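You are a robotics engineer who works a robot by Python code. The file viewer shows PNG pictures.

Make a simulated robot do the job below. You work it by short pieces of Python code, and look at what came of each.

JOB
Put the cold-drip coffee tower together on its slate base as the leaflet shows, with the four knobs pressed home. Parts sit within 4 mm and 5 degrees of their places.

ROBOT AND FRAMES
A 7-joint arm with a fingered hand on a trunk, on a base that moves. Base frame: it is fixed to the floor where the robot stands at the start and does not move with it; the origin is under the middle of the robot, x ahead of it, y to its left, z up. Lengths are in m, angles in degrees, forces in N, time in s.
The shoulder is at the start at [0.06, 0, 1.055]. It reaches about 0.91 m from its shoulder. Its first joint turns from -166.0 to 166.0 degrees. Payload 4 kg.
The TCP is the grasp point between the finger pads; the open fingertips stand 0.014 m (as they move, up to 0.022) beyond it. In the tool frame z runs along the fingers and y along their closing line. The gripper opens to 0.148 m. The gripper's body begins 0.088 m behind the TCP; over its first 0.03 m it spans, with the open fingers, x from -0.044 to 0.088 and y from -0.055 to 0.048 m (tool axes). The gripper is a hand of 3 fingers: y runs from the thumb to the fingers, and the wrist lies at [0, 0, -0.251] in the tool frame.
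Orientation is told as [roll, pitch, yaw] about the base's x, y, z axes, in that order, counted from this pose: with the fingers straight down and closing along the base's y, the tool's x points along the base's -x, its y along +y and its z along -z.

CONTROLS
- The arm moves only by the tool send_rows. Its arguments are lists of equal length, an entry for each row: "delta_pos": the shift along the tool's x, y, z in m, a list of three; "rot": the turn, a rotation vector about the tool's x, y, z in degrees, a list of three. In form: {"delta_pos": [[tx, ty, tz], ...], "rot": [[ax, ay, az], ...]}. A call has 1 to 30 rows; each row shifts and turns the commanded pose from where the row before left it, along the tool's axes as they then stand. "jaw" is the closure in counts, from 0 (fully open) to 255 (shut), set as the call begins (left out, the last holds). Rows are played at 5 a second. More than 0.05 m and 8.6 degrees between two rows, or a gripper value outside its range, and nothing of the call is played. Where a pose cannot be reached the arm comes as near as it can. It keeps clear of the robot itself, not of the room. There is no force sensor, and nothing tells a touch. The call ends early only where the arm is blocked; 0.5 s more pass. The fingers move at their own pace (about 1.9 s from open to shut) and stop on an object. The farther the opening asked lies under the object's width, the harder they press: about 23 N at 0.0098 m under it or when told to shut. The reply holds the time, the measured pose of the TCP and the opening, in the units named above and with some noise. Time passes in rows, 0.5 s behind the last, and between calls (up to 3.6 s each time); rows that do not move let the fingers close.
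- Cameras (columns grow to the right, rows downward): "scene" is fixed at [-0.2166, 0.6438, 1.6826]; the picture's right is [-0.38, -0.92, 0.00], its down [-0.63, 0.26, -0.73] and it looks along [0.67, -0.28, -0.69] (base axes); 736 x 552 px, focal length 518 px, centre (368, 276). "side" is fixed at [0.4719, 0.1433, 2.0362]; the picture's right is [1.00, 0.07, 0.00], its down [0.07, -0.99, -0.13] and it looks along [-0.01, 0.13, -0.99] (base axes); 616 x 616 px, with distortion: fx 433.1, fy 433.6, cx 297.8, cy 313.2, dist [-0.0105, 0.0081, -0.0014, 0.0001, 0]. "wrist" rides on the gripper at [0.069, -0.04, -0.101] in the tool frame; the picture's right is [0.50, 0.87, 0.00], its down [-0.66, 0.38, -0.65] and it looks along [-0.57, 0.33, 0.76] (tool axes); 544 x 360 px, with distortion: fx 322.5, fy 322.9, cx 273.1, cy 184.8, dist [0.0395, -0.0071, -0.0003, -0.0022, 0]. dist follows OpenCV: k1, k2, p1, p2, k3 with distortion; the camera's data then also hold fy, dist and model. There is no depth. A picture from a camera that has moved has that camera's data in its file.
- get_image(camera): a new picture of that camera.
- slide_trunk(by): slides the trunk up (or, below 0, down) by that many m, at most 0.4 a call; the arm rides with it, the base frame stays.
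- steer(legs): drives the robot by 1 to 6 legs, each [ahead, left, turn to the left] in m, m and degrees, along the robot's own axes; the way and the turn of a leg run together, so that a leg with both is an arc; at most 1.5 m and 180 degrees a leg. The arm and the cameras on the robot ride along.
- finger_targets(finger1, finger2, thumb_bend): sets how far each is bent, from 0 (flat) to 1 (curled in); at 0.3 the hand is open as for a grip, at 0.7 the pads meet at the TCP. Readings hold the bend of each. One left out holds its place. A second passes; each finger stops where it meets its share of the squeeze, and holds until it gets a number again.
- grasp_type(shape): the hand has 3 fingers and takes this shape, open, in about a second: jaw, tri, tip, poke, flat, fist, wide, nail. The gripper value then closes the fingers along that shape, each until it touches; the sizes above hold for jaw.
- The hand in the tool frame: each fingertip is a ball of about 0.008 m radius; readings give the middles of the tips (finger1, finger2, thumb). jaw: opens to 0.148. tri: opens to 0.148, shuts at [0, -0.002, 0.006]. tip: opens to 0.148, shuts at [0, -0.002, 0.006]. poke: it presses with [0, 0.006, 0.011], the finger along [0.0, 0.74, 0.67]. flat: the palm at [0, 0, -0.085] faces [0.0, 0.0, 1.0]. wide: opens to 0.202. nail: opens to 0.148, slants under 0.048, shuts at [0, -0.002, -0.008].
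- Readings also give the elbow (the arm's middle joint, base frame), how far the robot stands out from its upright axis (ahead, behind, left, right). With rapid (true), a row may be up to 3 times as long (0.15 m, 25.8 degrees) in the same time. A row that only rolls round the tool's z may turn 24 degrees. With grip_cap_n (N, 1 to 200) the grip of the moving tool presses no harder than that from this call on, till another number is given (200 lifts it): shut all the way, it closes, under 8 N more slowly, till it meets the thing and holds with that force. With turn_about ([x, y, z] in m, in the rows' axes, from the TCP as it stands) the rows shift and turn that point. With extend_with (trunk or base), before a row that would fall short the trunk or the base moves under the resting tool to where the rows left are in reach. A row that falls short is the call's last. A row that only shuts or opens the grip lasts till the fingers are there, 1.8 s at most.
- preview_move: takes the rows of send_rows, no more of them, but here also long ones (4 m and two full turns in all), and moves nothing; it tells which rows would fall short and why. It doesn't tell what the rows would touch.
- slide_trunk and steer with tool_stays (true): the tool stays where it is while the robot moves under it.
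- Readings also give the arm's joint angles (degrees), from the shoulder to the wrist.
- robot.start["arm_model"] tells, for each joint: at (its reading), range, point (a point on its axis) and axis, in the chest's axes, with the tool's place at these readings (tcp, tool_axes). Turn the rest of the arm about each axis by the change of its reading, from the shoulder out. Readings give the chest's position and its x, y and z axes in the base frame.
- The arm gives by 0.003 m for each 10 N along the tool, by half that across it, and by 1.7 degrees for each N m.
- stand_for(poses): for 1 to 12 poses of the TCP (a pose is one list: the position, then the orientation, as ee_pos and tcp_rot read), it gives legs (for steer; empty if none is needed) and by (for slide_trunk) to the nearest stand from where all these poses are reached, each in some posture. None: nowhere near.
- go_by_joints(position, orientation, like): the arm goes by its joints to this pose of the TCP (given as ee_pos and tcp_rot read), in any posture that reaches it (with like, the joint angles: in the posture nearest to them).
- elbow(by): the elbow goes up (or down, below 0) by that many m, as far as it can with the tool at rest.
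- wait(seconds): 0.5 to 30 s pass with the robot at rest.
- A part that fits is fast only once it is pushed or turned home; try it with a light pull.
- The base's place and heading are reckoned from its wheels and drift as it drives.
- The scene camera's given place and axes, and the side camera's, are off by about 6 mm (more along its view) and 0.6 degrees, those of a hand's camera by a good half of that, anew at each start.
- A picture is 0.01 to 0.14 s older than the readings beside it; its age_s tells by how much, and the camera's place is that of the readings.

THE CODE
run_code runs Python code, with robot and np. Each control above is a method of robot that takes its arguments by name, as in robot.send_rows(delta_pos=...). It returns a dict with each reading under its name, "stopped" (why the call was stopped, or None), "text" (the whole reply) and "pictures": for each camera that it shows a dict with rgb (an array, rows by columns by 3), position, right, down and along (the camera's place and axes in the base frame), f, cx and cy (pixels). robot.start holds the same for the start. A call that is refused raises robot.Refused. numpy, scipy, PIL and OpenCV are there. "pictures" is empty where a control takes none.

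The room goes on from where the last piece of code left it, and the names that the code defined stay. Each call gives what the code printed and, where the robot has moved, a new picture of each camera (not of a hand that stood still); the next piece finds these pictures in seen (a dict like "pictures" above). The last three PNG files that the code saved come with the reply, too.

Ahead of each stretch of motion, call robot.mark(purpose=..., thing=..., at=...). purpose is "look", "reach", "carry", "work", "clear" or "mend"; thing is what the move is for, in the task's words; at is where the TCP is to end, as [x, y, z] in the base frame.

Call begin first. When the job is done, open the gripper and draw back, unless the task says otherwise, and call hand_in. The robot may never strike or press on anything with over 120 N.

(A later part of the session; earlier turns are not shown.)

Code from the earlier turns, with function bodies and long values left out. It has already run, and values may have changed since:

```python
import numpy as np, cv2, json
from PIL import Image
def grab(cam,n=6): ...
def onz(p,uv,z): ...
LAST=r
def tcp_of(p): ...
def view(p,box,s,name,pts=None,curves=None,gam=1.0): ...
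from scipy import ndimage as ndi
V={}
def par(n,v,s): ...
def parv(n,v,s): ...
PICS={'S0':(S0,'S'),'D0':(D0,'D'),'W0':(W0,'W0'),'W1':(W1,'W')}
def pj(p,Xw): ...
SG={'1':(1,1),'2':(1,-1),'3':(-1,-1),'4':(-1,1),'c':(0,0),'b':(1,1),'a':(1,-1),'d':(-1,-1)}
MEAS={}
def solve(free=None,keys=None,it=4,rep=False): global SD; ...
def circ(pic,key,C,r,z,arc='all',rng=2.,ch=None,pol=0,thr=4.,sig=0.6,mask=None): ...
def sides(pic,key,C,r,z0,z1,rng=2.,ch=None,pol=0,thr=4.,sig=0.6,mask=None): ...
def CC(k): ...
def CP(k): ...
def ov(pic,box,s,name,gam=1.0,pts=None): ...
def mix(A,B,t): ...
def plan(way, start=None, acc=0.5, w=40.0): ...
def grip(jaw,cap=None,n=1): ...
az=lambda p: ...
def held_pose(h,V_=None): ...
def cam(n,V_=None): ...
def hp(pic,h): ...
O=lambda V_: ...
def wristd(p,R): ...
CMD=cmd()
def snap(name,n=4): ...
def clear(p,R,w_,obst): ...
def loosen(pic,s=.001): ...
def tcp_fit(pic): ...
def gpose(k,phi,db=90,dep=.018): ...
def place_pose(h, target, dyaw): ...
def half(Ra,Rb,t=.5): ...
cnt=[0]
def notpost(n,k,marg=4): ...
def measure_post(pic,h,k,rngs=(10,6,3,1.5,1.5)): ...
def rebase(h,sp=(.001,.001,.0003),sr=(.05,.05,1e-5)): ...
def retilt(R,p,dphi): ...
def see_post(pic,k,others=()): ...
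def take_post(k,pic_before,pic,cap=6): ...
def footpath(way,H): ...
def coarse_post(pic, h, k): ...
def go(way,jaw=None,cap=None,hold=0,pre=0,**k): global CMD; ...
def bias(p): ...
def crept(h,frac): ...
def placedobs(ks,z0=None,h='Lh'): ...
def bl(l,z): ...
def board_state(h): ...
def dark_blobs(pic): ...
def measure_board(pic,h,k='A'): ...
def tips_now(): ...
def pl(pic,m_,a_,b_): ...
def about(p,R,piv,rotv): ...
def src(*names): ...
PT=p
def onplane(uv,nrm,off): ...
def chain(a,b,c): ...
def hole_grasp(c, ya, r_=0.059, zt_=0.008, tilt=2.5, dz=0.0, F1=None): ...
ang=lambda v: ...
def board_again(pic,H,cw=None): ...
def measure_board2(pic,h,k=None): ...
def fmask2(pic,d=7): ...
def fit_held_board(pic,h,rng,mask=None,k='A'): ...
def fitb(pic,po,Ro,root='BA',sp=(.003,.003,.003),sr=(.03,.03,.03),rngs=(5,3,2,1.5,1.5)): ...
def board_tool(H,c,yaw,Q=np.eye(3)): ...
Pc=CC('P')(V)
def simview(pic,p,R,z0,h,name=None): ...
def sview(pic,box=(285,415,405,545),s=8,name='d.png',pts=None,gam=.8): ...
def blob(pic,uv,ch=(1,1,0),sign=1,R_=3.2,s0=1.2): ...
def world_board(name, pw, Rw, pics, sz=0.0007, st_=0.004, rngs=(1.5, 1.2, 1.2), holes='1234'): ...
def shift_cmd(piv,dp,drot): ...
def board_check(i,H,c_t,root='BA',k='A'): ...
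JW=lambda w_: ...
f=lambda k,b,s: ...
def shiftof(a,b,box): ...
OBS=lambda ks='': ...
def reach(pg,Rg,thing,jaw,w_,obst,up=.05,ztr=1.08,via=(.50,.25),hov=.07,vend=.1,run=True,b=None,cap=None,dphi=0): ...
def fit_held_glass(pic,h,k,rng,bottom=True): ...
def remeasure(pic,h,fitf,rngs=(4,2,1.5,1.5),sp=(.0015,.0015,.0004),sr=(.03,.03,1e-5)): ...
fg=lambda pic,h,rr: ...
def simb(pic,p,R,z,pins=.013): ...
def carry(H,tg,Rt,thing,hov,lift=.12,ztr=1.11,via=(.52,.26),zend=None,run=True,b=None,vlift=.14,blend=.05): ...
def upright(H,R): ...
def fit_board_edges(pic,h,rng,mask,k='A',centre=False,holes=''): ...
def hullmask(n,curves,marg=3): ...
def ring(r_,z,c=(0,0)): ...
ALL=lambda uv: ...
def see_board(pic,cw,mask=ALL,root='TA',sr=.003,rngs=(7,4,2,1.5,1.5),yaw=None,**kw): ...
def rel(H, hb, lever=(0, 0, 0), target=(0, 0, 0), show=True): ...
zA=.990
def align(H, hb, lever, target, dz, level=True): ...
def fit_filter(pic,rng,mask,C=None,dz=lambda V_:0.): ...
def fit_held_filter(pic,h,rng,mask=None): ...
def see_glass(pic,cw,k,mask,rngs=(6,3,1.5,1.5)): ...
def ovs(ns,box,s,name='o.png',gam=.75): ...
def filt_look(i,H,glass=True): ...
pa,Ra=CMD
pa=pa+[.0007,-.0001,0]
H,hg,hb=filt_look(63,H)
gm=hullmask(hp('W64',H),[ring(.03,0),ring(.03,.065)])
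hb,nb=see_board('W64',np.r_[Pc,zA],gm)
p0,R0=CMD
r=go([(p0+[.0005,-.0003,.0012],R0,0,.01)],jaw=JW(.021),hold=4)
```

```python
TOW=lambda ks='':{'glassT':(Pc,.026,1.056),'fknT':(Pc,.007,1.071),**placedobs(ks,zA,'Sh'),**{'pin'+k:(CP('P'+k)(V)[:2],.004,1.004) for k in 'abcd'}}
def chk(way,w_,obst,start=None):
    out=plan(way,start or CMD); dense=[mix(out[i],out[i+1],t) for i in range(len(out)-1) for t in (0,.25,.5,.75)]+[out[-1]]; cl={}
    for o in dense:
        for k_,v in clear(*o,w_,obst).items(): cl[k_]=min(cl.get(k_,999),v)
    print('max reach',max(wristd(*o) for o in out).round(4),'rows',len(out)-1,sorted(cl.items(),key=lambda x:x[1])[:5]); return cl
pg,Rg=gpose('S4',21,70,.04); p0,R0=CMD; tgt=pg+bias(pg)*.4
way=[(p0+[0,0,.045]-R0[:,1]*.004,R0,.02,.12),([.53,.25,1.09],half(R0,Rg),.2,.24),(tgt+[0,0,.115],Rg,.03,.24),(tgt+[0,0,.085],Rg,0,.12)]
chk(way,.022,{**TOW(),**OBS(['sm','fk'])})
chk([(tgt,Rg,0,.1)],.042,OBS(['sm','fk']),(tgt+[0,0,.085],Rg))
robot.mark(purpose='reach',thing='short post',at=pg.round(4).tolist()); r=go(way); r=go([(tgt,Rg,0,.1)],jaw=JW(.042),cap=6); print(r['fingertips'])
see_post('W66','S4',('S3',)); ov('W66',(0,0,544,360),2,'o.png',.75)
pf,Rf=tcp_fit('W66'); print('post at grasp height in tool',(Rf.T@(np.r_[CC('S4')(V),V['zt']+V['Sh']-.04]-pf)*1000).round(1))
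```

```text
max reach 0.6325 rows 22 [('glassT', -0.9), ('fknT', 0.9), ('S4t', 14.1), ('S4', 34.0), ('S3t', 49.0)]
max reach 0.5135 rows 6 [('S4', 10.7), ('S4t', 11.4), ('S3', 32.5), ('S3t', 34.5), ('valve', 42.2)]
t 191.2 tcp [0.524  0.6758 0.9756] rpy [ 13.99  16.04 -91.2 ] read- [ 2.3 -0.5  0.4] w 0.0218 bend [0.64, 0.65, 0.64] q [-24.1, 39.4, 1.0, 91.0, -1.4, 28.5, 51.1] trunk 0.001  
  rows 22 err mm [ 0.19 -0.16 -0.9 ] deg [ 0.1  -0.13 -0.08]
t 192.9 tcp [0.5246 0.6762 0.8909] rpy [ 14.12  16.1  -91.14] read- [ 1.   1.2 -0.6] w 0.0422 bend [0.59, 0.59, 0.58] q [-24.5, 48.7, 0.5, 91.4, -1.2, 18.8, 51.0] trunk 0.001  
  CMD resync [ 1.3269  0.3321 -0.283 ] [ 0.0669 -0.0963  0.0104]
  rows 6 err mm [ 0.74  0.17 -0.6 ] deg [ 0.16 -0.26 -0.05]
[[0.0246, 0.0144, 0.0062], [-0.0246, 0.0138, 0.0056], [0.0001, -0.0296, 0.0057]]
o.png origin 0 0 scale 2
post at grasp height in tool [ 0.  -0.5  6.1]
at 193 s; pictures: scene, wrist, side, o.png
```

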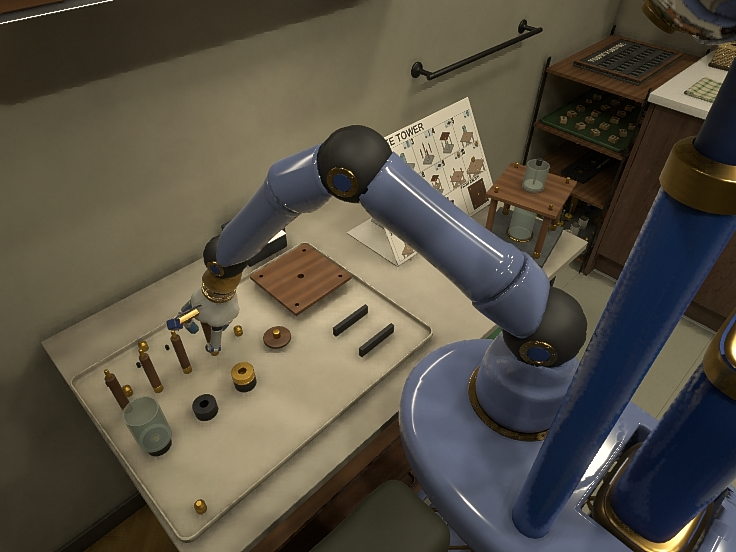

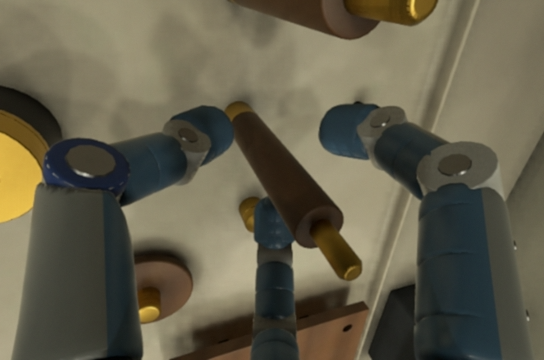

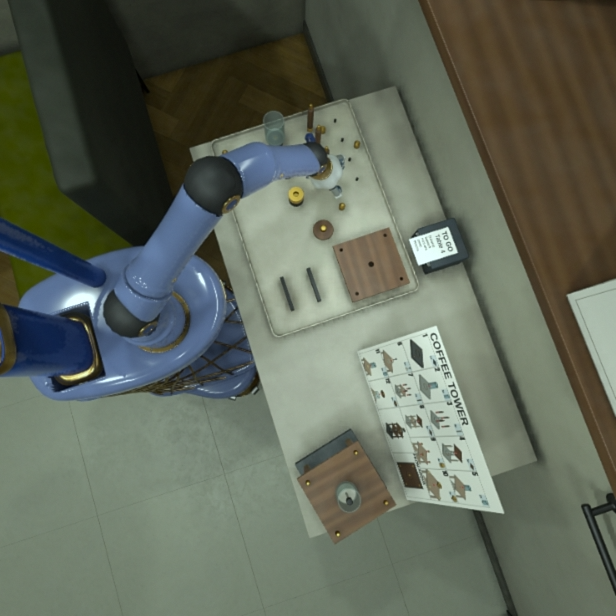

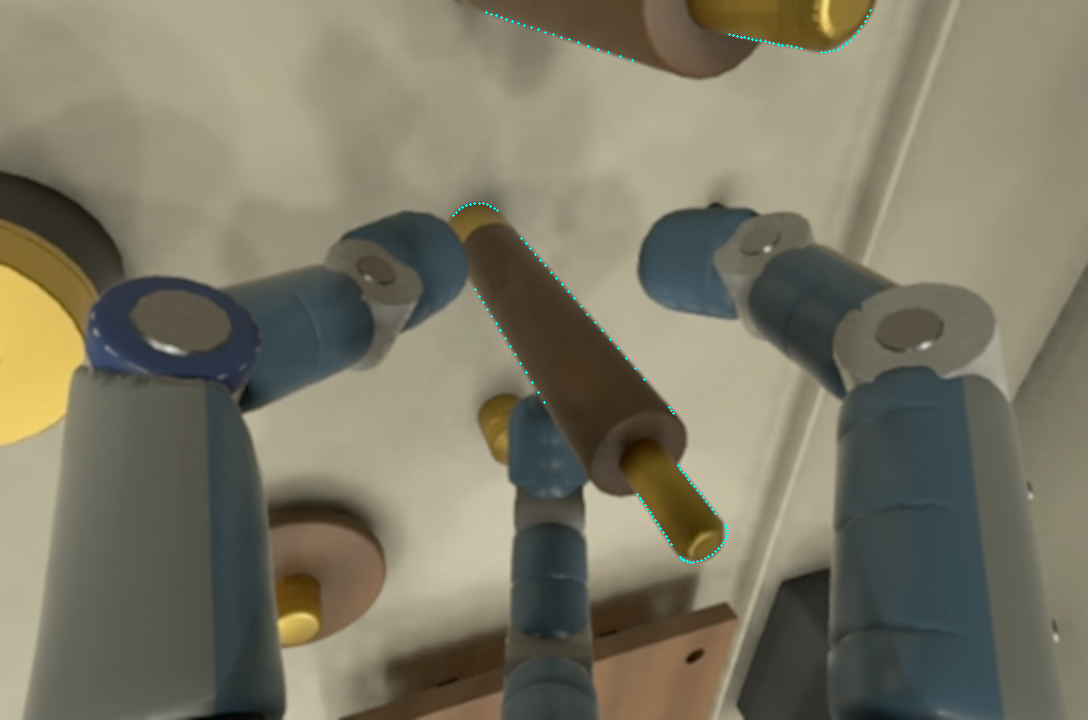

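```python
PICS['S66']=(grab('scene',24),'S'); PICS['D66']=(grab('side',24),'D')
ax=np.array([[*Pc,z] for z in (zA,1.055,1.07)])
Image.fromarray(np.hstack([view(cam('S66'),(480,145,585,250),7,None,None,[ax],.8),view(cam('D66'),(295,440,400,545),7,None,None,[ax],.8)])).save('m.png')
H,n=take_post('S4','W66','W67',cap=6); ov(n,(100,40,450,320),3,'o.png',.75)
```

```text
t 194.6 tcp [0.5245 0.6761 0.8909] rpy [ 14.1   16.07 -91.14] read- [ 1.   1.3 -0.6] w 0.0173 bend [0.67, 0.67, 0.64] q [-24.5, 48.7, 0.5, 91.3, -1.2, 18.9, 51.0] trunk 0.001  
  tips [[0.0118, 0.0061, 0.0064], [-0.0122, 0.0063, 0.0052], [-0.0008, -0.0166, 0.0057]]
S4.82 shift mm [ 0.28 -1.22  0.37] turn [ 2.01 -0.13] angle to tool 19.77 grasp pt [-1.1  0.5  5.4]
o.png origin 100 40 scale 3
at 195 s; pictures: scene, wrist, side, m.png, o.png
```

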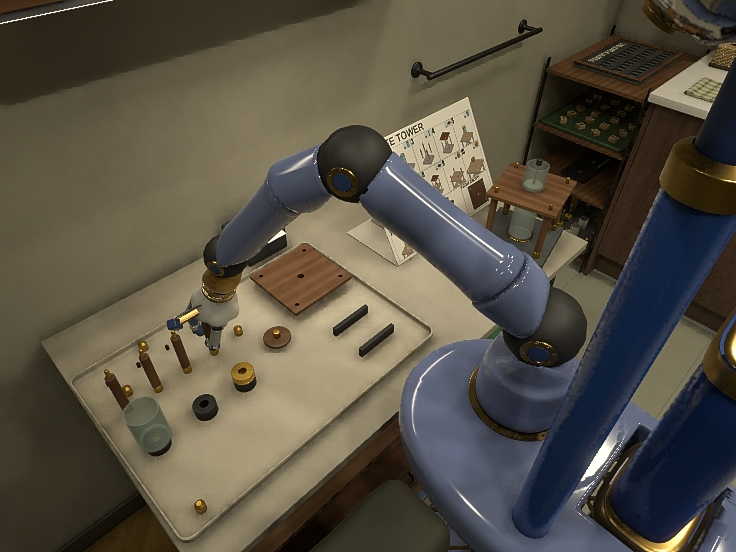

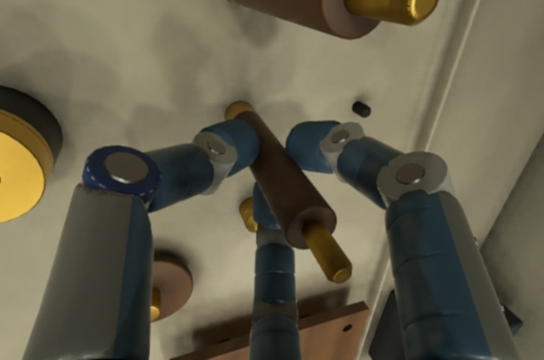

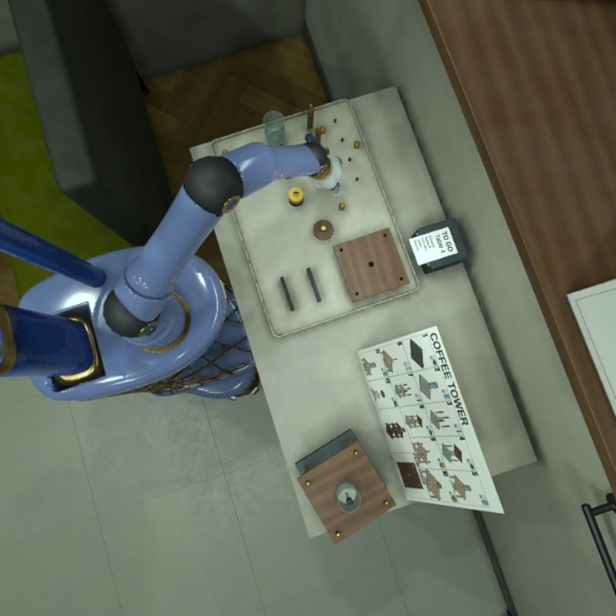

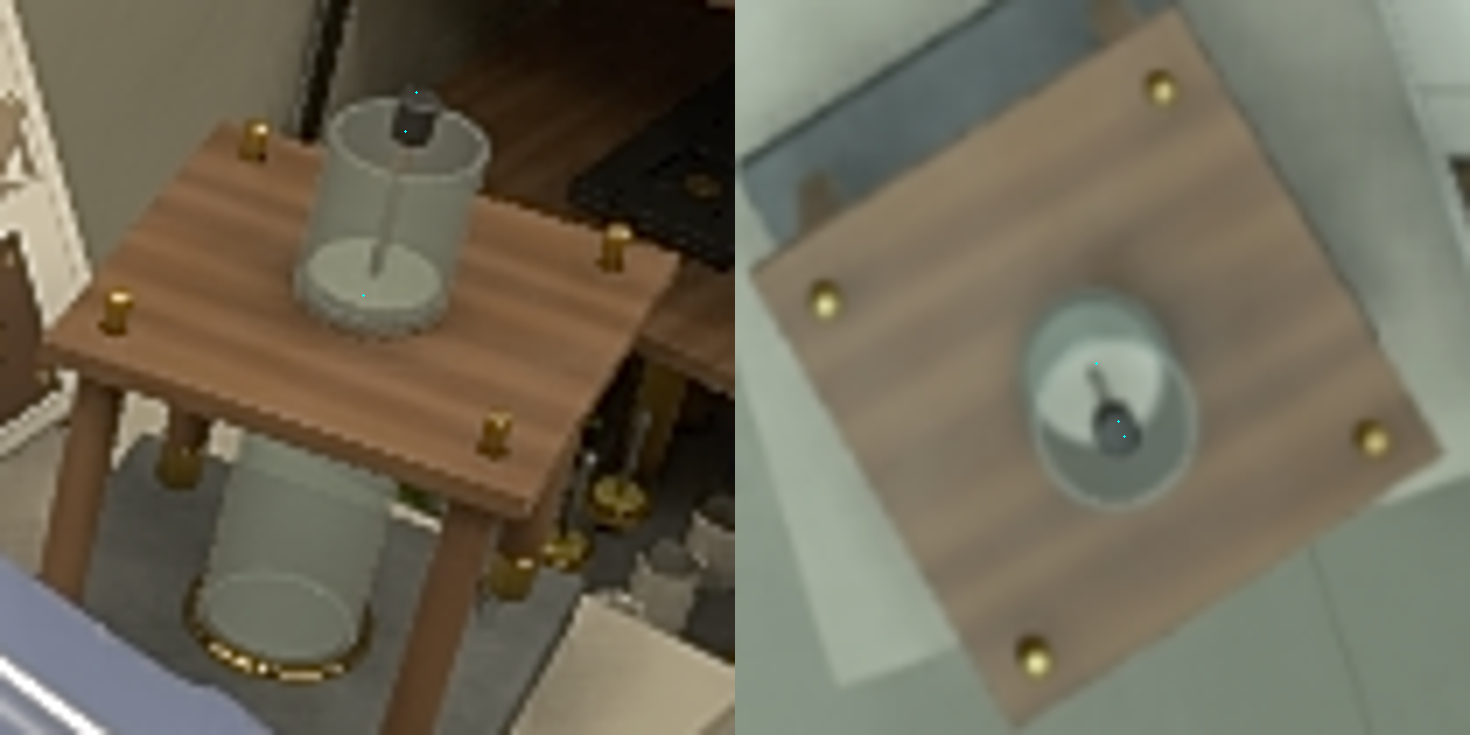

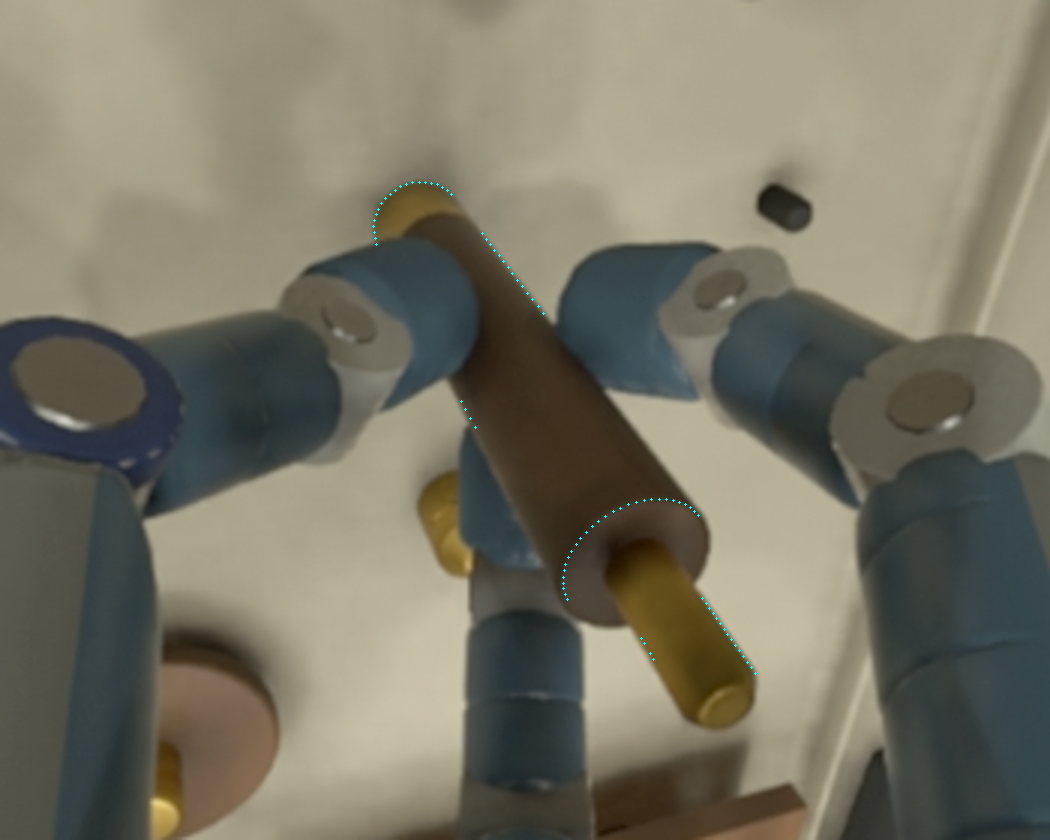

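```python
zp=zA+.0005+.012
def post_hover(H,k,frac,hov,dy=0.,lim=.6545):
    p0,R0=CMD; Hc=crept(H,frac); tg=np.r_[CP('P'+k)(V)[:2],zp+hov]; ph_,Rh=place_pose(Hc,tg,az(tg)-az(p0)+dy); po,Ro=held_pose(Hc); ex=0
    while wristd(ph_+bias(ph_),Rh)>lim: Rh=retilt(Rh,ph_,.25); ph_=tg-Rh@po; ex+=.25
    print('extra tilt',ex,'hand tilt',np.degrees(np.arccos(-Rh[2,2])).round(1)); return Hc,ph_+bias(ph_)*(1 if wristd(ph_,Rh)>.6 else .5),Rh
Hc,ph_,Rh=post_hover(H,'a',.33,.02); p0,R0=CMD
way=[(p0+[0,0,.13],R0,.05,.15),([.60,.27,1.11],half(R0,Rh),.2,.24),(ph_+[-.012,.02,.015],Rh,.02,.22),(ph_,Rh,0,.1)]
chk(way,.017,{**TOW(),**OBS(['sm','fk','S4'])}); print(footpath(way,Hc).round(3).tolist())
```

```text
extra tilt 2.0 hand tilt 15.2
max reach 0.6541 rows 25 [('S3', 33.3), ('S3t', 35.9), ('valve', 43.7), ('glassT', 49.3), ('fknT', 49.8)]
[[0.531, 0.683, 0.826], [0.531, 0.683, 0.839], [0.531, 0.683, 0.867], [0.531, 0.683, 0.896], [0.532, 0.681, 0.926], [0.536, 0.66, 0.956], [0.544, 0.618, 0.97], [0.552, 0.572, 0.98], [0.56, 0.526, 0.99], [0.569, 0.481, 1.0], [0.577, 0.435, 1.009], [0.585, 0.39, 1.017], [0.593, 0.344, 1.024], [0.601, 0.299, 1.03], [0.61, 0.255, 1.035], [0.618, 0.211, 1.038], [0.626, 0.167, 1.04], [0.634, 0.123, 1.041], [0.642, 0.081, 1.042], [0.65, 0.038, 1.041], [0.658, -0.005, 1.04], [0.666, -0.047, 1.04], [0.674, -0.09, 1.039], [0.681, -0.125, 1.037], [0.689, -0.145, 1.029], [0.694, -0.152, 1.023]]
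at 195 s; pictures: none, as the robot has not moved
```

```python
BK={'a':'1','b':'4','c':'3','d':'2'}
def fit_pin(nb,k,mask,h=.012,rngs=(3,2,1.5)):
    cnt[0]+=1; q='pin%d_'%cnt[0]; parv(q,np.array(SG[BK[k]])*V['hs'],.0008); C=lambda V_:np.array([V_[q+'0'],V_[q+'1']]); par(q+'h',h,.0004); fm=fmask2(nb); mk=lambda uv:fm(uv)&mask(uv)
    for rr in rngs:
        sides(nb,'pin'+k,C,'ttr',.003,lambda V_:V_[q+'h']-.002,rr,ch=[-.4,0,1],pol=1,thr=2,mask=mk,sig=.5)
        circ(nb,'pint'+k,C,'ttr',lambda V_:V_[q+'h']-.001,'far',rr,ch=[-.6,0,1],pol=1,thr=2,mask=mk,sig=.5)
        solve(free=[q],keys=[z for z in MEAS if z[0]==nb and z[2] in('pin'+k,'pint'+k)],it=3)
    o=C(V)-np.array(SG[BK[k]])*V['hs']; npts=sum(len(MEAS[z][3]) for z in MEAS if z[0]==nb and z[2] in('pin'+k,'pint'+k)); print('pin',k,'offset in hole mm',(o*1000).round(2),'h',round(V[q+'h']*1000,1),'pts',npts); return np.r_[C(V),0]
def post_look(i,H,k,pk,coarse=False,pin=None,placed=''):
    pic='W%d'%i; snap(pic); loosen(pic)
    if coarse: H=coarse_post(pic,H,k)
    H,n=measure_post(pic,H,k,(5,3,1.5,1.5)); npm=notpost(n,k,3)
    pf,Rf=tcp_of(PICS[pic][0]); gm=hullmask(pic,[ring(.027,zA,Pc),ring(.027,1.056,Pc)],4); ms=[npm,gm]+[hullmask(pic,[ring(.009,zA,CP('P'+q)(V)),ring(.009,zA+.123,CP('P'+q)(V))],4) for q in placed]
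    mk=lambda uv:np.all([m_(uv) for m_ in ms],0)
    hb,nb=see_board(pic,np.r_[Pc,zA+.001],mk)
    if pin is None: pin=fit_pin(nb,pk,npm)
    rel(H,hb,(0,0,0),pin); ovs([n,nb],(0,0,544,330),2); return H,hb,pin
robot.mark(purpose='carry',thing='short post',at=(ph_-[0,0,.032]).round(4).tolist()); r=go(way)
H,hb,pin=post_look(68,Hc,'S4','a',coarse=True)
```

```text
t 200.1 tcp [ 0.6892 -0.1508  1.0895] rpy [  10.61   11.16 -172.72] read- [ 2.2 -0.3  0.3] w 0.0168 bend [0.67, 0.67, 0.64] q [48.4, 59.5, -25.4, 32.9, 22.5, 74.9, 43.7] trunk 0.001  
  rows 25 err mm [-2.42 -1.16  0.27] deg [ 0.01 -0.15 -0.06]
coarse turn [-12.5 -16. ] 0.85
S4.85 shift mm [-1.9   2.54 -0.13] turn [1.88 2.8 ] angle to tool 19.87 grasp pt [ 0.9 -1.7  7.2]
TA.186 world [ 0.5983 -0.1364  0.9895] rot [ 0.14 -0.02 -0.27] sd [0.11, 0.08, 0.19, 1.92, 2.28, 1.15]
pin a offset in hole mm [-0.77  0.86] h 11.9 pts 9
>> held - target mm [ -5.87 -14.54  35.58] lean deg [ 6.65 15.58]
o.png origin 0 0 scale 2
at 200 s; pictures: scene, wrist, side, o.png
```

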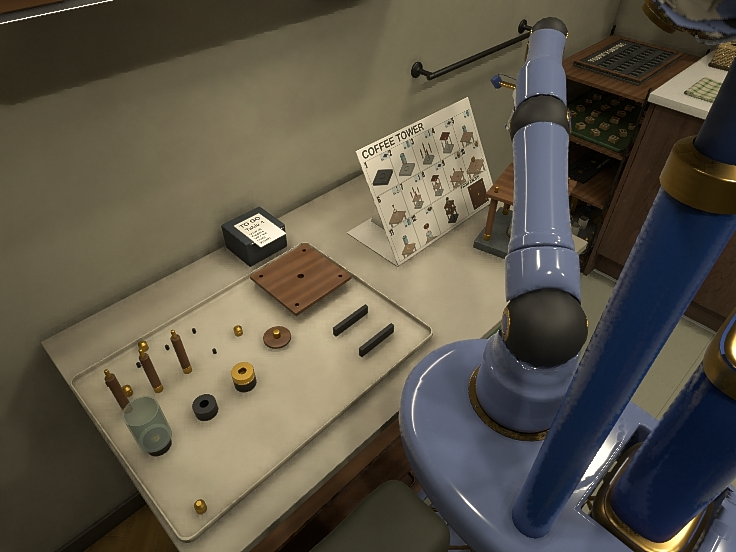

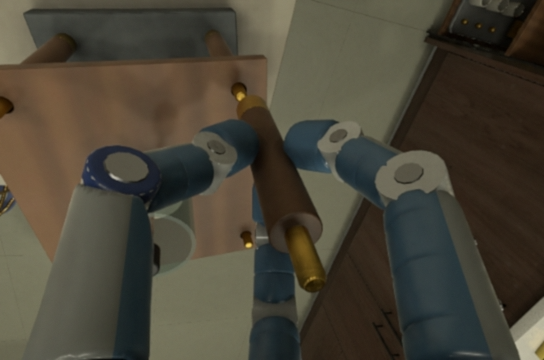

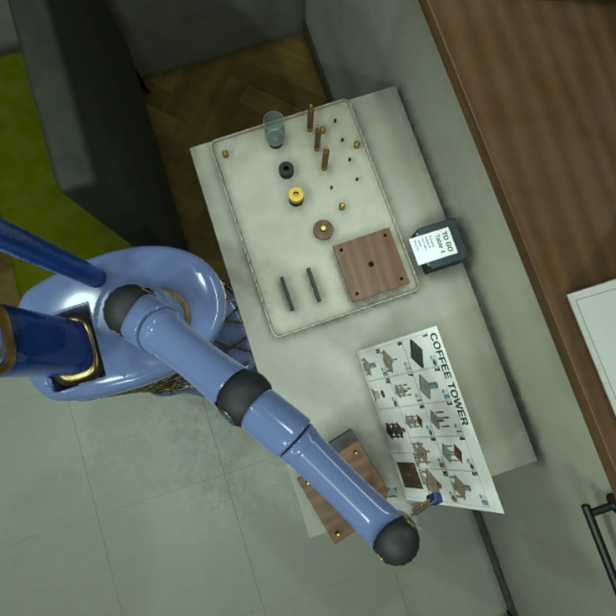

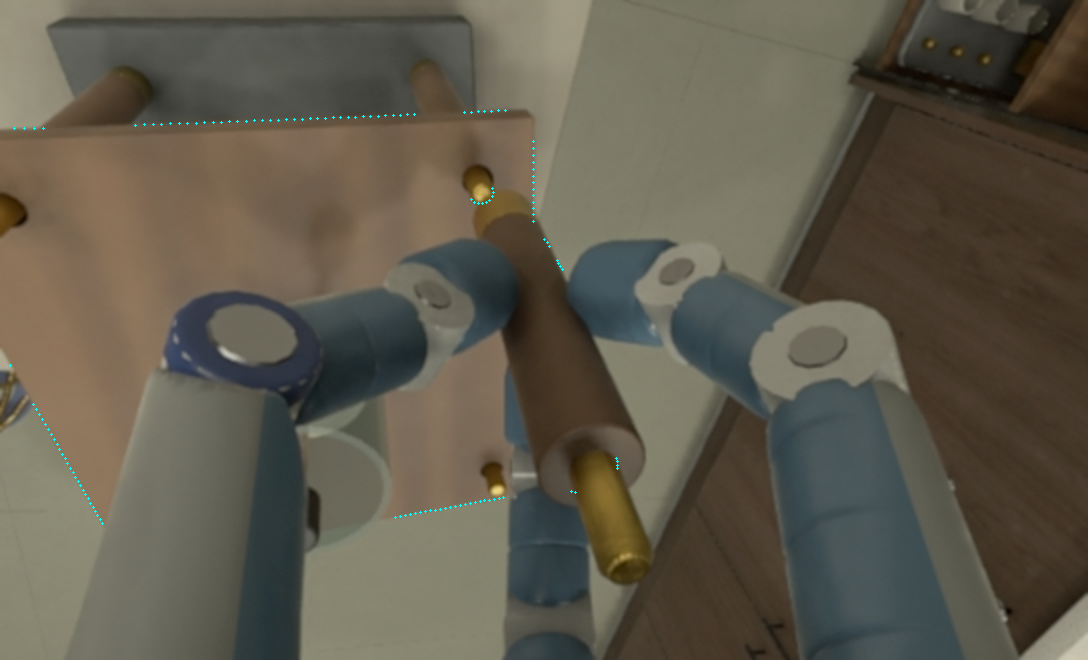

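```python
def fit_held_post(pic,h,k,rng,mask=None):
    n=hp(pic,h); fm=fmask2(pic,3); top=k[0]+'h'; tip=lambda V_:V_[top]+V_['th']; r2=min(rng,5); p=cam(n)
    im=ndi.gaussian_filter(PICS[pic][0]['rgb'].astype(float),(.7,.7,0)); g=lambda q:(np.clip(q[:,1].round().astype(int),0,359),np.clip(q[:,0].round().astype(int),0,543))
    tipsuv=pj(PT,np.array(LAST['fingertips'])[[0,2]]); far=lambda uv:(np.linalg.norm(uv[:,None]-tipsuv[None],axis=2).min(1)>27)
    sides(n,'s',O,'pr',.012,lambda V_:V_[top]+.004,rng,ch=[.1,.3,.6],pol=1,thr=2,mask=far,sig=.5)
    circ(n,'b',O,'pr',0,'near',min(rng,4),ch=[-.3,-.1,1],pol=1,thr=2,mask=lambda uv:fmask2(pic)(uv)&(True if mask is None else mask(uv)),sig=.5)
    circ(n,'w',O,'pr',top,'near',r2,ch=[.3,.3,.4],pol=-1,thr=1.5,sig=.5)
    sides(n,'ts',O,'ttr',lambda V_:V_[top]+.008,lambda V_:tip(V_)-.003,r2,ch=[-.5,0,1],pol=1,thr=3,sig=.6)
    circ(n,'tt',O,'ttr',lambda V_:tip(V_)-.001,'far',r2,ch=[-.5,0,1],pol=1,thr=3,sig=.8)
    return n
def coarse_post(pic,h,k):
    # search the post's lean in the hand by the brass of its top pin
    h2=rebase(h); n=hp(pic,h2); im=ndi.gaussian_filter(PICS[pic][0]['rgb'].astype(np.float32),(1,1,0)); br=(im[...,1]-im[...,2])/(im[...,1]+10); best=None; z=V[k[0]+'h']+np.linspace(.004,V['th'],10)
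    for a_ in np.radians(np.arange(-12,12.1,.5)):
        for b_ in np.radians(np.arange(-12,12.1,.5)):
            V['h'+h2+'_3'],V['h'+h2+'_4']=a_,b_; p=cam(n); X=np.c_[z*0,z*0,z]; uv=pj(p,X); d_=uv[-1]-uv[0]; d_/=np.linalg.norm(d_); nr=np.array([d_[1],-d_[0]]); rad=(V['ttr']*p['f']/np.linalg.norm(p['position']-X,axis=1))[:,None]
            g=lambda q:ndi.map_coordinates(br,[q[:,1],q[:,0]],order=1,mode='nearest').mean()
            s=sum(g(uv+sg*nr*(rad-3))-g(uv+sg*nr*(rad+3)) for sg in(1,-1))+g(uv[-1:]+d_*(rad[-1]*.8-4))-g(uv[-1:]+d_*(rad[-1]*.8+3))
            if best is None or s>best[0]: best=(s,a_,b_)
    V['h'+h2+'_3'],V['h'+h2+'_4']=best[1:]; print('coarse turn',np.degrees(best[1:]).round(1),round(best[0],2)); return h2
for k_ in [k for k in MEAS if k[0].startswith('W68@')]: del MEAS[k_]
H,hb,pin=post_look(68,Hc,'S4','a',coarse=True); ovs([hp('W68',H),hp('W68',hb)],(200,40,360,310),4)
```

```text
coarse turn [-3. -5.] 1.33
S4.89 shift mm [-1.71  1.58  0.59] turn [2.35 2.65] angle to tool 12.15 grasp pt [ 0.4 -1.5  5.6]
TA.190 world [ 0.5983 -0.1364  0.9896] rot [ 0.1   0.02 -0.21] sd [0.12, 0.08, 0.19, 1.91, 2.28, 1.16]
pin a offset in hole mm [-0.29  0.04] h 12.0 pts 3
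>> held - target mm [ 2.05 -1.19 34.62] lean deg [-1.39  3.53]
o.png origin 0 0 scale 2
o.png origin 200 40 scale 4
at 200 s; pictures: o.png
```

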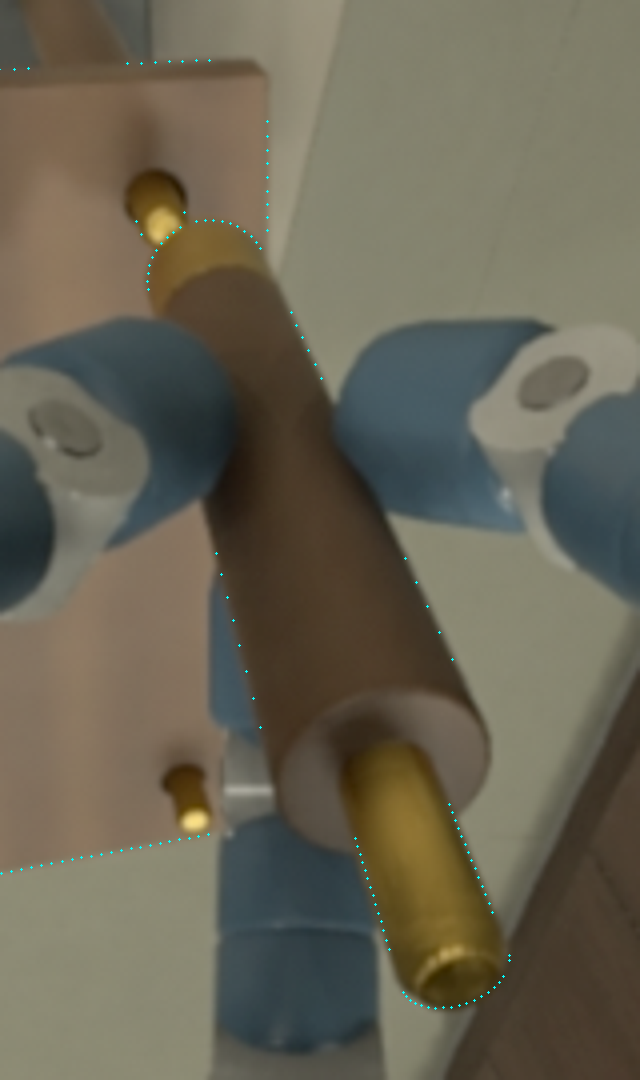

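```python
def pin_top(nb,k,h=.012,show=True):
    p=cam(nb); X=np.r_[np.array(SG[BK[k]])*V['hs'],h]; uv=pj(p,[X])[0]; im=p['rgb'].astype(float); rad=.0027*p['f']/np.linalg.norm(p['position']-X)
    for it in range(3):
        yy,xx=np.mgrid[int(uv[1])-14:int(uv[1])+15,int(uv[0])-14:int(uv[0])+15]; ok=(yy>=0)&(yy<360)&(xx>=0)&(xx<544)&(np.hypot(xx-uv[0],yy-uv[1])<rad*1.9); x,y=xx[ok],yy[ok]; v=im[y,x,0]+im[y,x,1]-im[y,x,2]
        w=np.clip((v-(v.max()*.75+np.median(v)*.0))/(v.max()*.1),0,1); uv=np.array([x@w,y@w])/w.sum()
    q=np.ravel(onz(p,uv,h)); o=q-X
    if show: print('pin',k,'top blob',uv.round(1),'area',round(w.sum()/(np.pi*rad**2),2),'offset mm',(o[:2]*1000).round(2))
    return np.r_[q[:2],0]
nb=hp('W68',hb); pa_=pin_top(nb,'a'); pin_top(nb,'d')
def align_lim(H,hb,lever,target,dz,lim=.657):
    d=rel(H,hb,lever,target,False); po,Ro=held_pose(H); piv=CMD[0]+CMD[1]@(po+Ro@np.array(lever,float)); R=upright(H,CMD[1]); ex=0
    while True:
        p=piv-d+[0,0,dz]+R@CMD[1].T@(CMD[0]-piv)
        if wristd(p,R)<lim: break
        R=retilt(R,p,.1); ex+=.1
    if ex: print('lean left for reach',round(ex,1))
    return p,R
pin=np.r_[np.array(SG['1'])*V['hs'],0]*.5+pa_*.5
pa,Ra=align_lim(H,hb,(0,0,0),pin,.0155); r=go([(pa,Ra,0,.05)])
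H,hb,pin=post_look(69,H,'S4','a',pin=pin)
```

```text
pin a top blob [239.9  96.1] area 0.54 offset mm [-0.98  0.7 ]
pin d top blob [248.2 244.9] area 0.44 offset mm [ 0.42 -1.27]
lean left for reach 1.3
t 201.2 tcp [ 0.6884 -0.1523  1.0697] rpy [   7.74   10.94 -173.12] read- [0.3 1.1 1. ] w 0.0172 bend [0.67, 0.67, 0.64] q [50.5, 62.6, -23.9, 29.3, 23.8, 77.0, 43.7] trunk 0.001  
  rows 3 err mm [-1.75 -1.   -0.48] deg [-0.02  0.1   0.06]
S4.92 shift mm [-0.15  0.06  0.56] turn [-0.13 -0.21] angle to tool 12.13 grasp pt [ 0.4 -1.6  5.4]
TA.193 world [ 0.5982 -0.1364  0.9897] rot [ 0.09 -0.02 -0.03] sd [0.11, 0.08, 0.19, 1.99, 2.22, 1.18]
>> held - target mm [ 0.31 -0.31 14.74] lean deg [-0.99  0.95]
o.png origin 0 0 scale 2
at 201 s; pictures: scene, wrist, side, o.png
```

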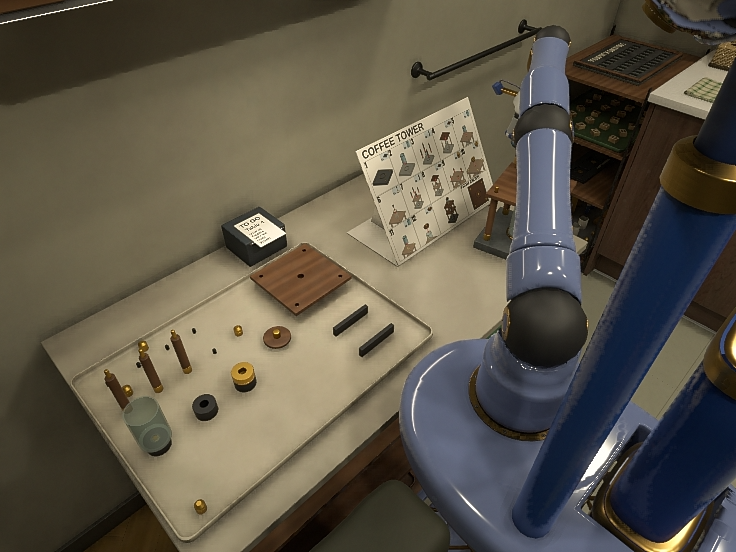

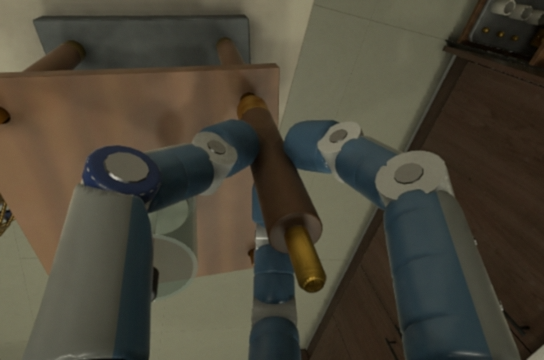

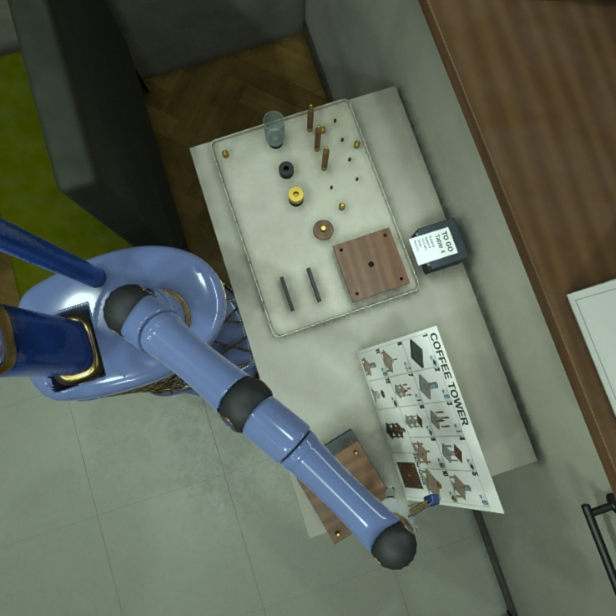

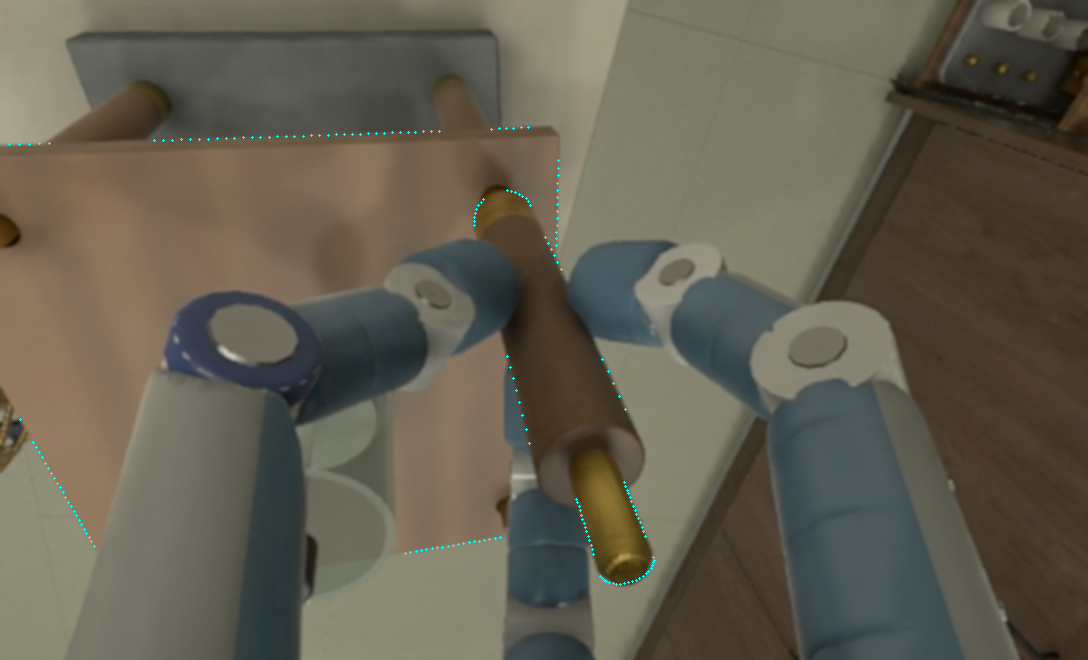

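```python
pin_=pin*0+pa_*.75+np.r_[np.array(SG['1'])*V['hs'],0]*.25
pa,Ra=align_lim(H,hb,(0,0,0),pin_,-.0003); pb,Rb=align(H,hb,(0,0,0),pin_,.013,level=False)
r=go([(pb,Rb,.001,.02),(pa,Ra,0,.03)])
H,hb,pin=post_look(70,H,'S4','a',pin=pin)
```

```text
lean left for reach 0.6
t 202.2 tcp [ 0.6879 -0.151   1.0546] rpy [   6.9    10.78 -173.34] read- [ 2.  -1.9  2.3] w 0.0173 bend [0.67, 0.67, 0.64] q [50.7, 63.7, -23.5, 29.4, 24.1, 76.5, 43.5] trunk 0.001  
  rows 3 err mm [-2.43  0.43 -0.56] deg [ 0.17 -0.14 -0.  ]
S4.94 shift mm [ 0.21 -0.16  0.76] turn [ 0.45 -0.05] angle to tool 11.75 grasp pt [ 0.3 -1.3  5.3]
TA.195 world [ 0.5977 -0.1348  0.9884] rot [ 0.14 -0.02 -0.07] sd [0.12, 0.08, 0.19, 1.99, 2.2, 1.24]
>> held - target mm [0.47 0.26 1.13] lean deg [-0.94  0.31]
o.png origin 0 0 scale 2
at 202 s; pictures: scene, wrist, side, o.png
```

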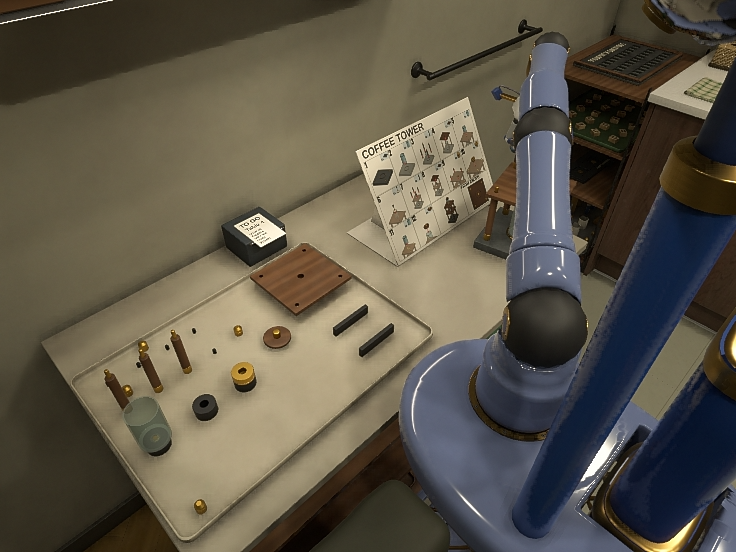

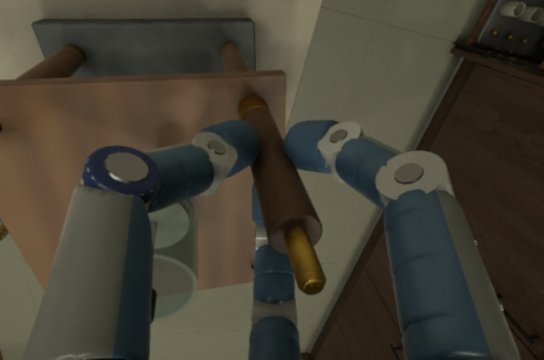

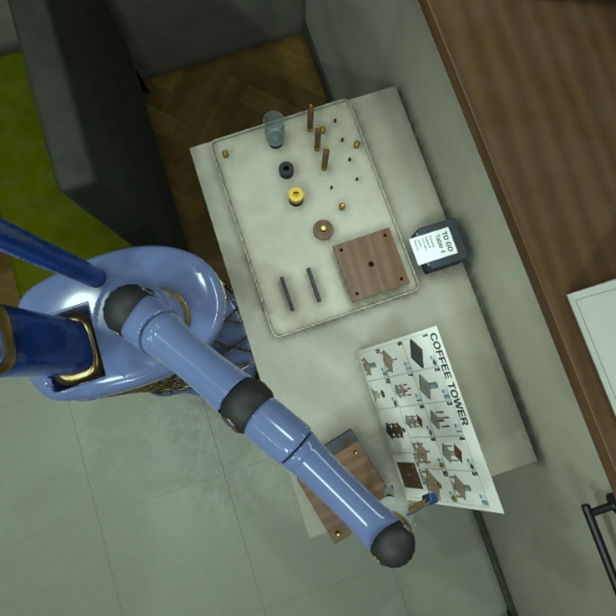

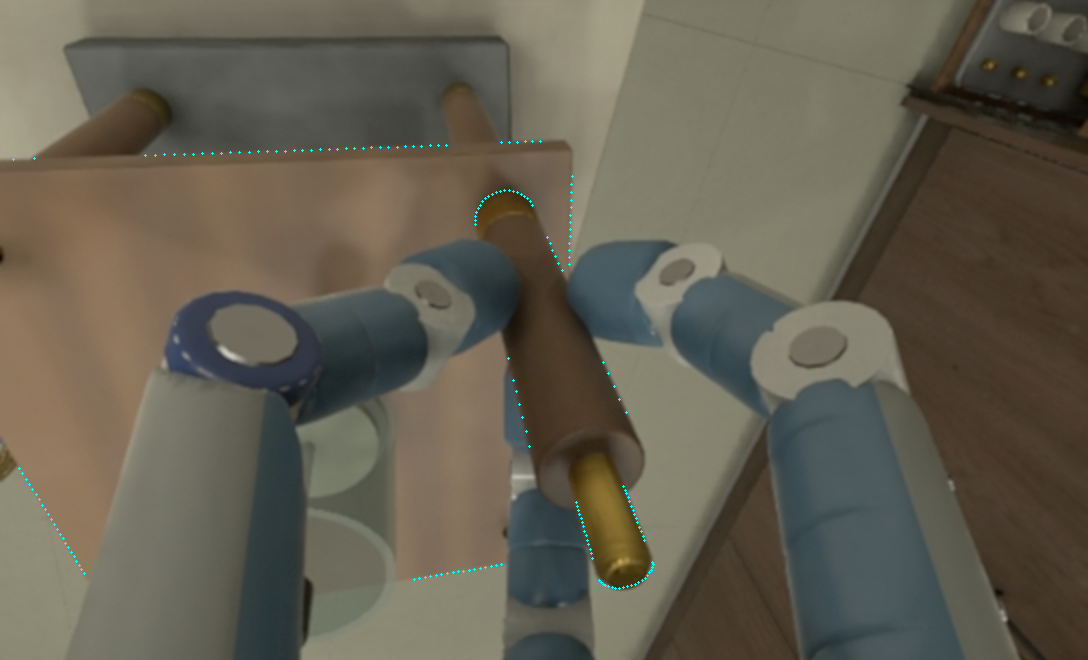

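```python
def release_post(i,H,k,pk,pin,placed=''):
    robot.mark(purpose='clear',thing='short post',at=(CMD[0]+[0,0,.09]).round(4).tolist()); grip(JW(.042))
    pic='W%d'%i; snap(pic); loosen(pic); H,n=remeasure(pic,H,lambda p_,h_,rr:fit_held_post(p_,h_,k,rr),(7,5,3,1.5,1.5),sp=(.003,.003,.002),sr=(.05,.05,1e-5)); npm=notpost(n,k,3)
    gm=hullmask(pic,[ring(.027,zA,Pc),ring(.027,1.056,Pc)],4); ms=[npm,gm]+[hullmask(pic,[ring(.009,zA,CP('P'+q)(V)),ring(.009,zA+.123,CP('P'+q)(V))],4) for q in placed]
    hb,nb=see_board(pic,np.r_[Pc,zA+.001],lambda uv:np.all([m_(uv) for m_ in ms],0)); rel(H,hb,(0,0,0),pin); ovs([n,nb],(0,0,544,330),2)
def to_post(k,phi,db,placed,gone,dphi=6,run=True,up=.105,via=(.54,.25)):
    pg,Rg=gpose(k,phi,db,.04); p0,R0=CMD; tgt=pg+bias(pg)*(1 if wristd(pg,Rg)>.6 else .4); R1=retilt(R0,p0,dphi); Rv=Rg
    while wristd(tgt+[0,0,.115],Rv)>.655: Rv=retilt(Rv,tgt,.5)
    way=[(p0+[0,0,up],R1,.025,.15),([*via,1.14],half(R1,Rg),.2,.24),(tgt+[0,0,.115],Rv,.035,.24),(tgt,Rg,0,.1)]
    cl=chk(way,.042,{**TOW(placed),**OBS(['sm','fk']+gone)}); assert min(cl.values())>3
    if run: robot.mark(purpose='reach',thing='short post',at=pg.round(4).tolist()); return go(way)
release_post(71,H,'S4','a',pin)
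to_post('S1',12.5,110,'a',['S4'],dphi=7.5,run=False)
```

```text
t 203.6 tcp [ 0.689  -0.1506  1.0554] rpy [   6.99   10.79 -173.37] read- [ 1.6 -2.3 -0. ] w 0.0429 bend [0.59, 0.59, 0.58] q [50.7, 63.8, -23.5, 29.4, 24.1, 76.4, 43.5] trunk 0.001  
  tips [[0.025, 0.0142, 0.0069], [-0.0238, 0.0142, 0.0053], [0.0006, -0.029, 0.0053]]
S4.196 shift mm [-0.02  1.46  2.3 ] turn [-1.14  0.28] origin in tool [-9.1 -8.7 61.5] axis in tool deg [10.81  6.72] sd [0.15, 0.16, 0.23, 1.82, 1.81]
TA.197 world [ 0.5988 -0.1346  0.9904] rot [ 0.1  -0.01 -0.09] sd [0.12, 0.08, 0.19, 2.09, 2.4, 1.36]
>> held - target mm [0.65 0.69 2.31] lean deg [0.23 0.22]
o.png origin 0 0 scale 2
max reach 0.6569 rows 32 [('pa', 10.3), ('S1', 10.4), ('pta', 14.8), ('S1t', 14.8), ('big', 20.1)]
at 204 s; pictures: scene, wrist, side, o.png
```

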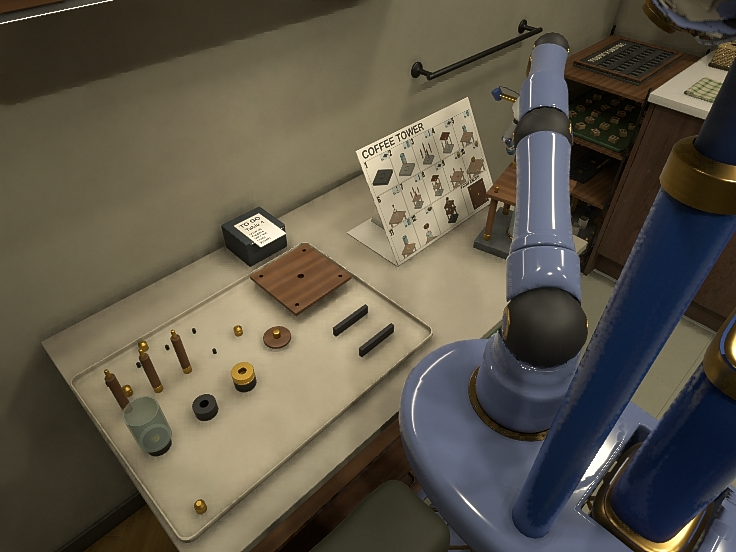

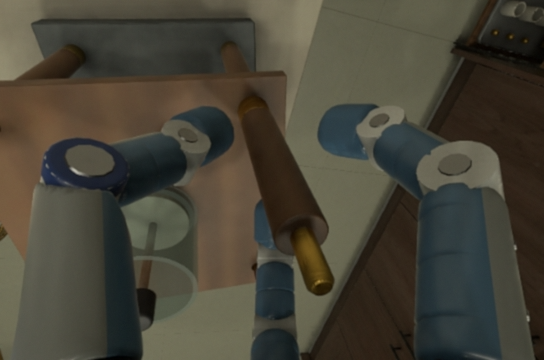

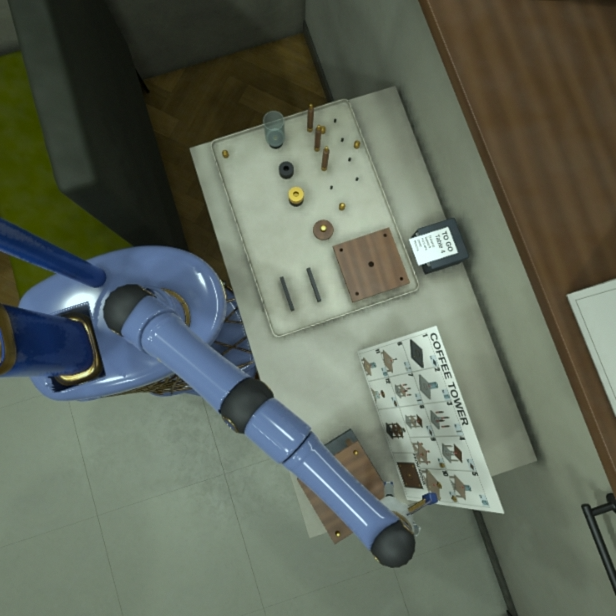

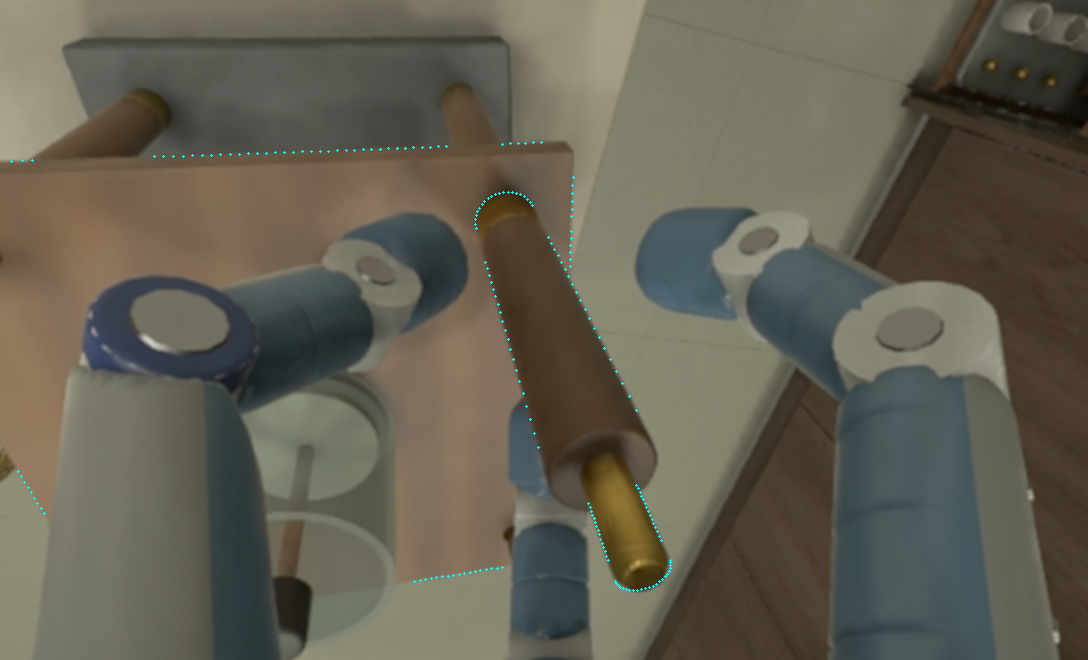

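```python
r=to_post('S1',12.5,110,'a',['S4'],dphi=7.5)
def at_post(i,k,others=()):
    see_post('W%d'%i,k,others); ov('W%d'%i,(0,0,544,360),2,'o.png',.75); pf,Rf=tcp_fit('W%d'%i); print('post at grasp height in tool',(Rf.T@(np.r_[CC(k)(V),V['zt']+V['Sh']-.04]-pf)*1000).round(1))
    PICS['S%d'%i]=(grab('scene',16),'S'); PICS['D%d'%i]=(grab('side',16),'D'); X=np.array([[*CP('P'+q)(V)[:2],z] for q in 'abcd' for z in (zA,zA+.123)])
    Image.fromarray(np.hstack([view(cam('S%d'%i),(478,110,608,260),5,None,None,[X],.8),view(cam('D%d'%i),(290,425,420,575),5,None,None,[X],.8)])).save('m.png')
at_post(72,'S1',('S2',))
```

```text
max reach 0.6569 rows 32 [('pa', 10.3), ('S1', 10.4), ('pta', 14.8), ('S1t', 14.8), ('big', 20.1)]
t 210.2 tcp [0.4485 0.8574 0.8898] rpy [ 12.56   2.23 -38.28] read- [ 1.5 -0.1  0.7] w 0.0433 bend [0.59, 0.59, 0.58] q [-35.1, 75.1, 15.2, 35.0, -16.7, 58.4, 15.3] trunk 0.001  
  rows 30 err mm [-1.55 -0.17 -1.5 ] deg [ 0.24 -0.09 -0.08]
o.png origin 0 0 scale 2
post at grasp height in tool [-1.1 -0.6  5.3]
at 210 s; pictures: scene, wrist, side, o.png, m.png
```

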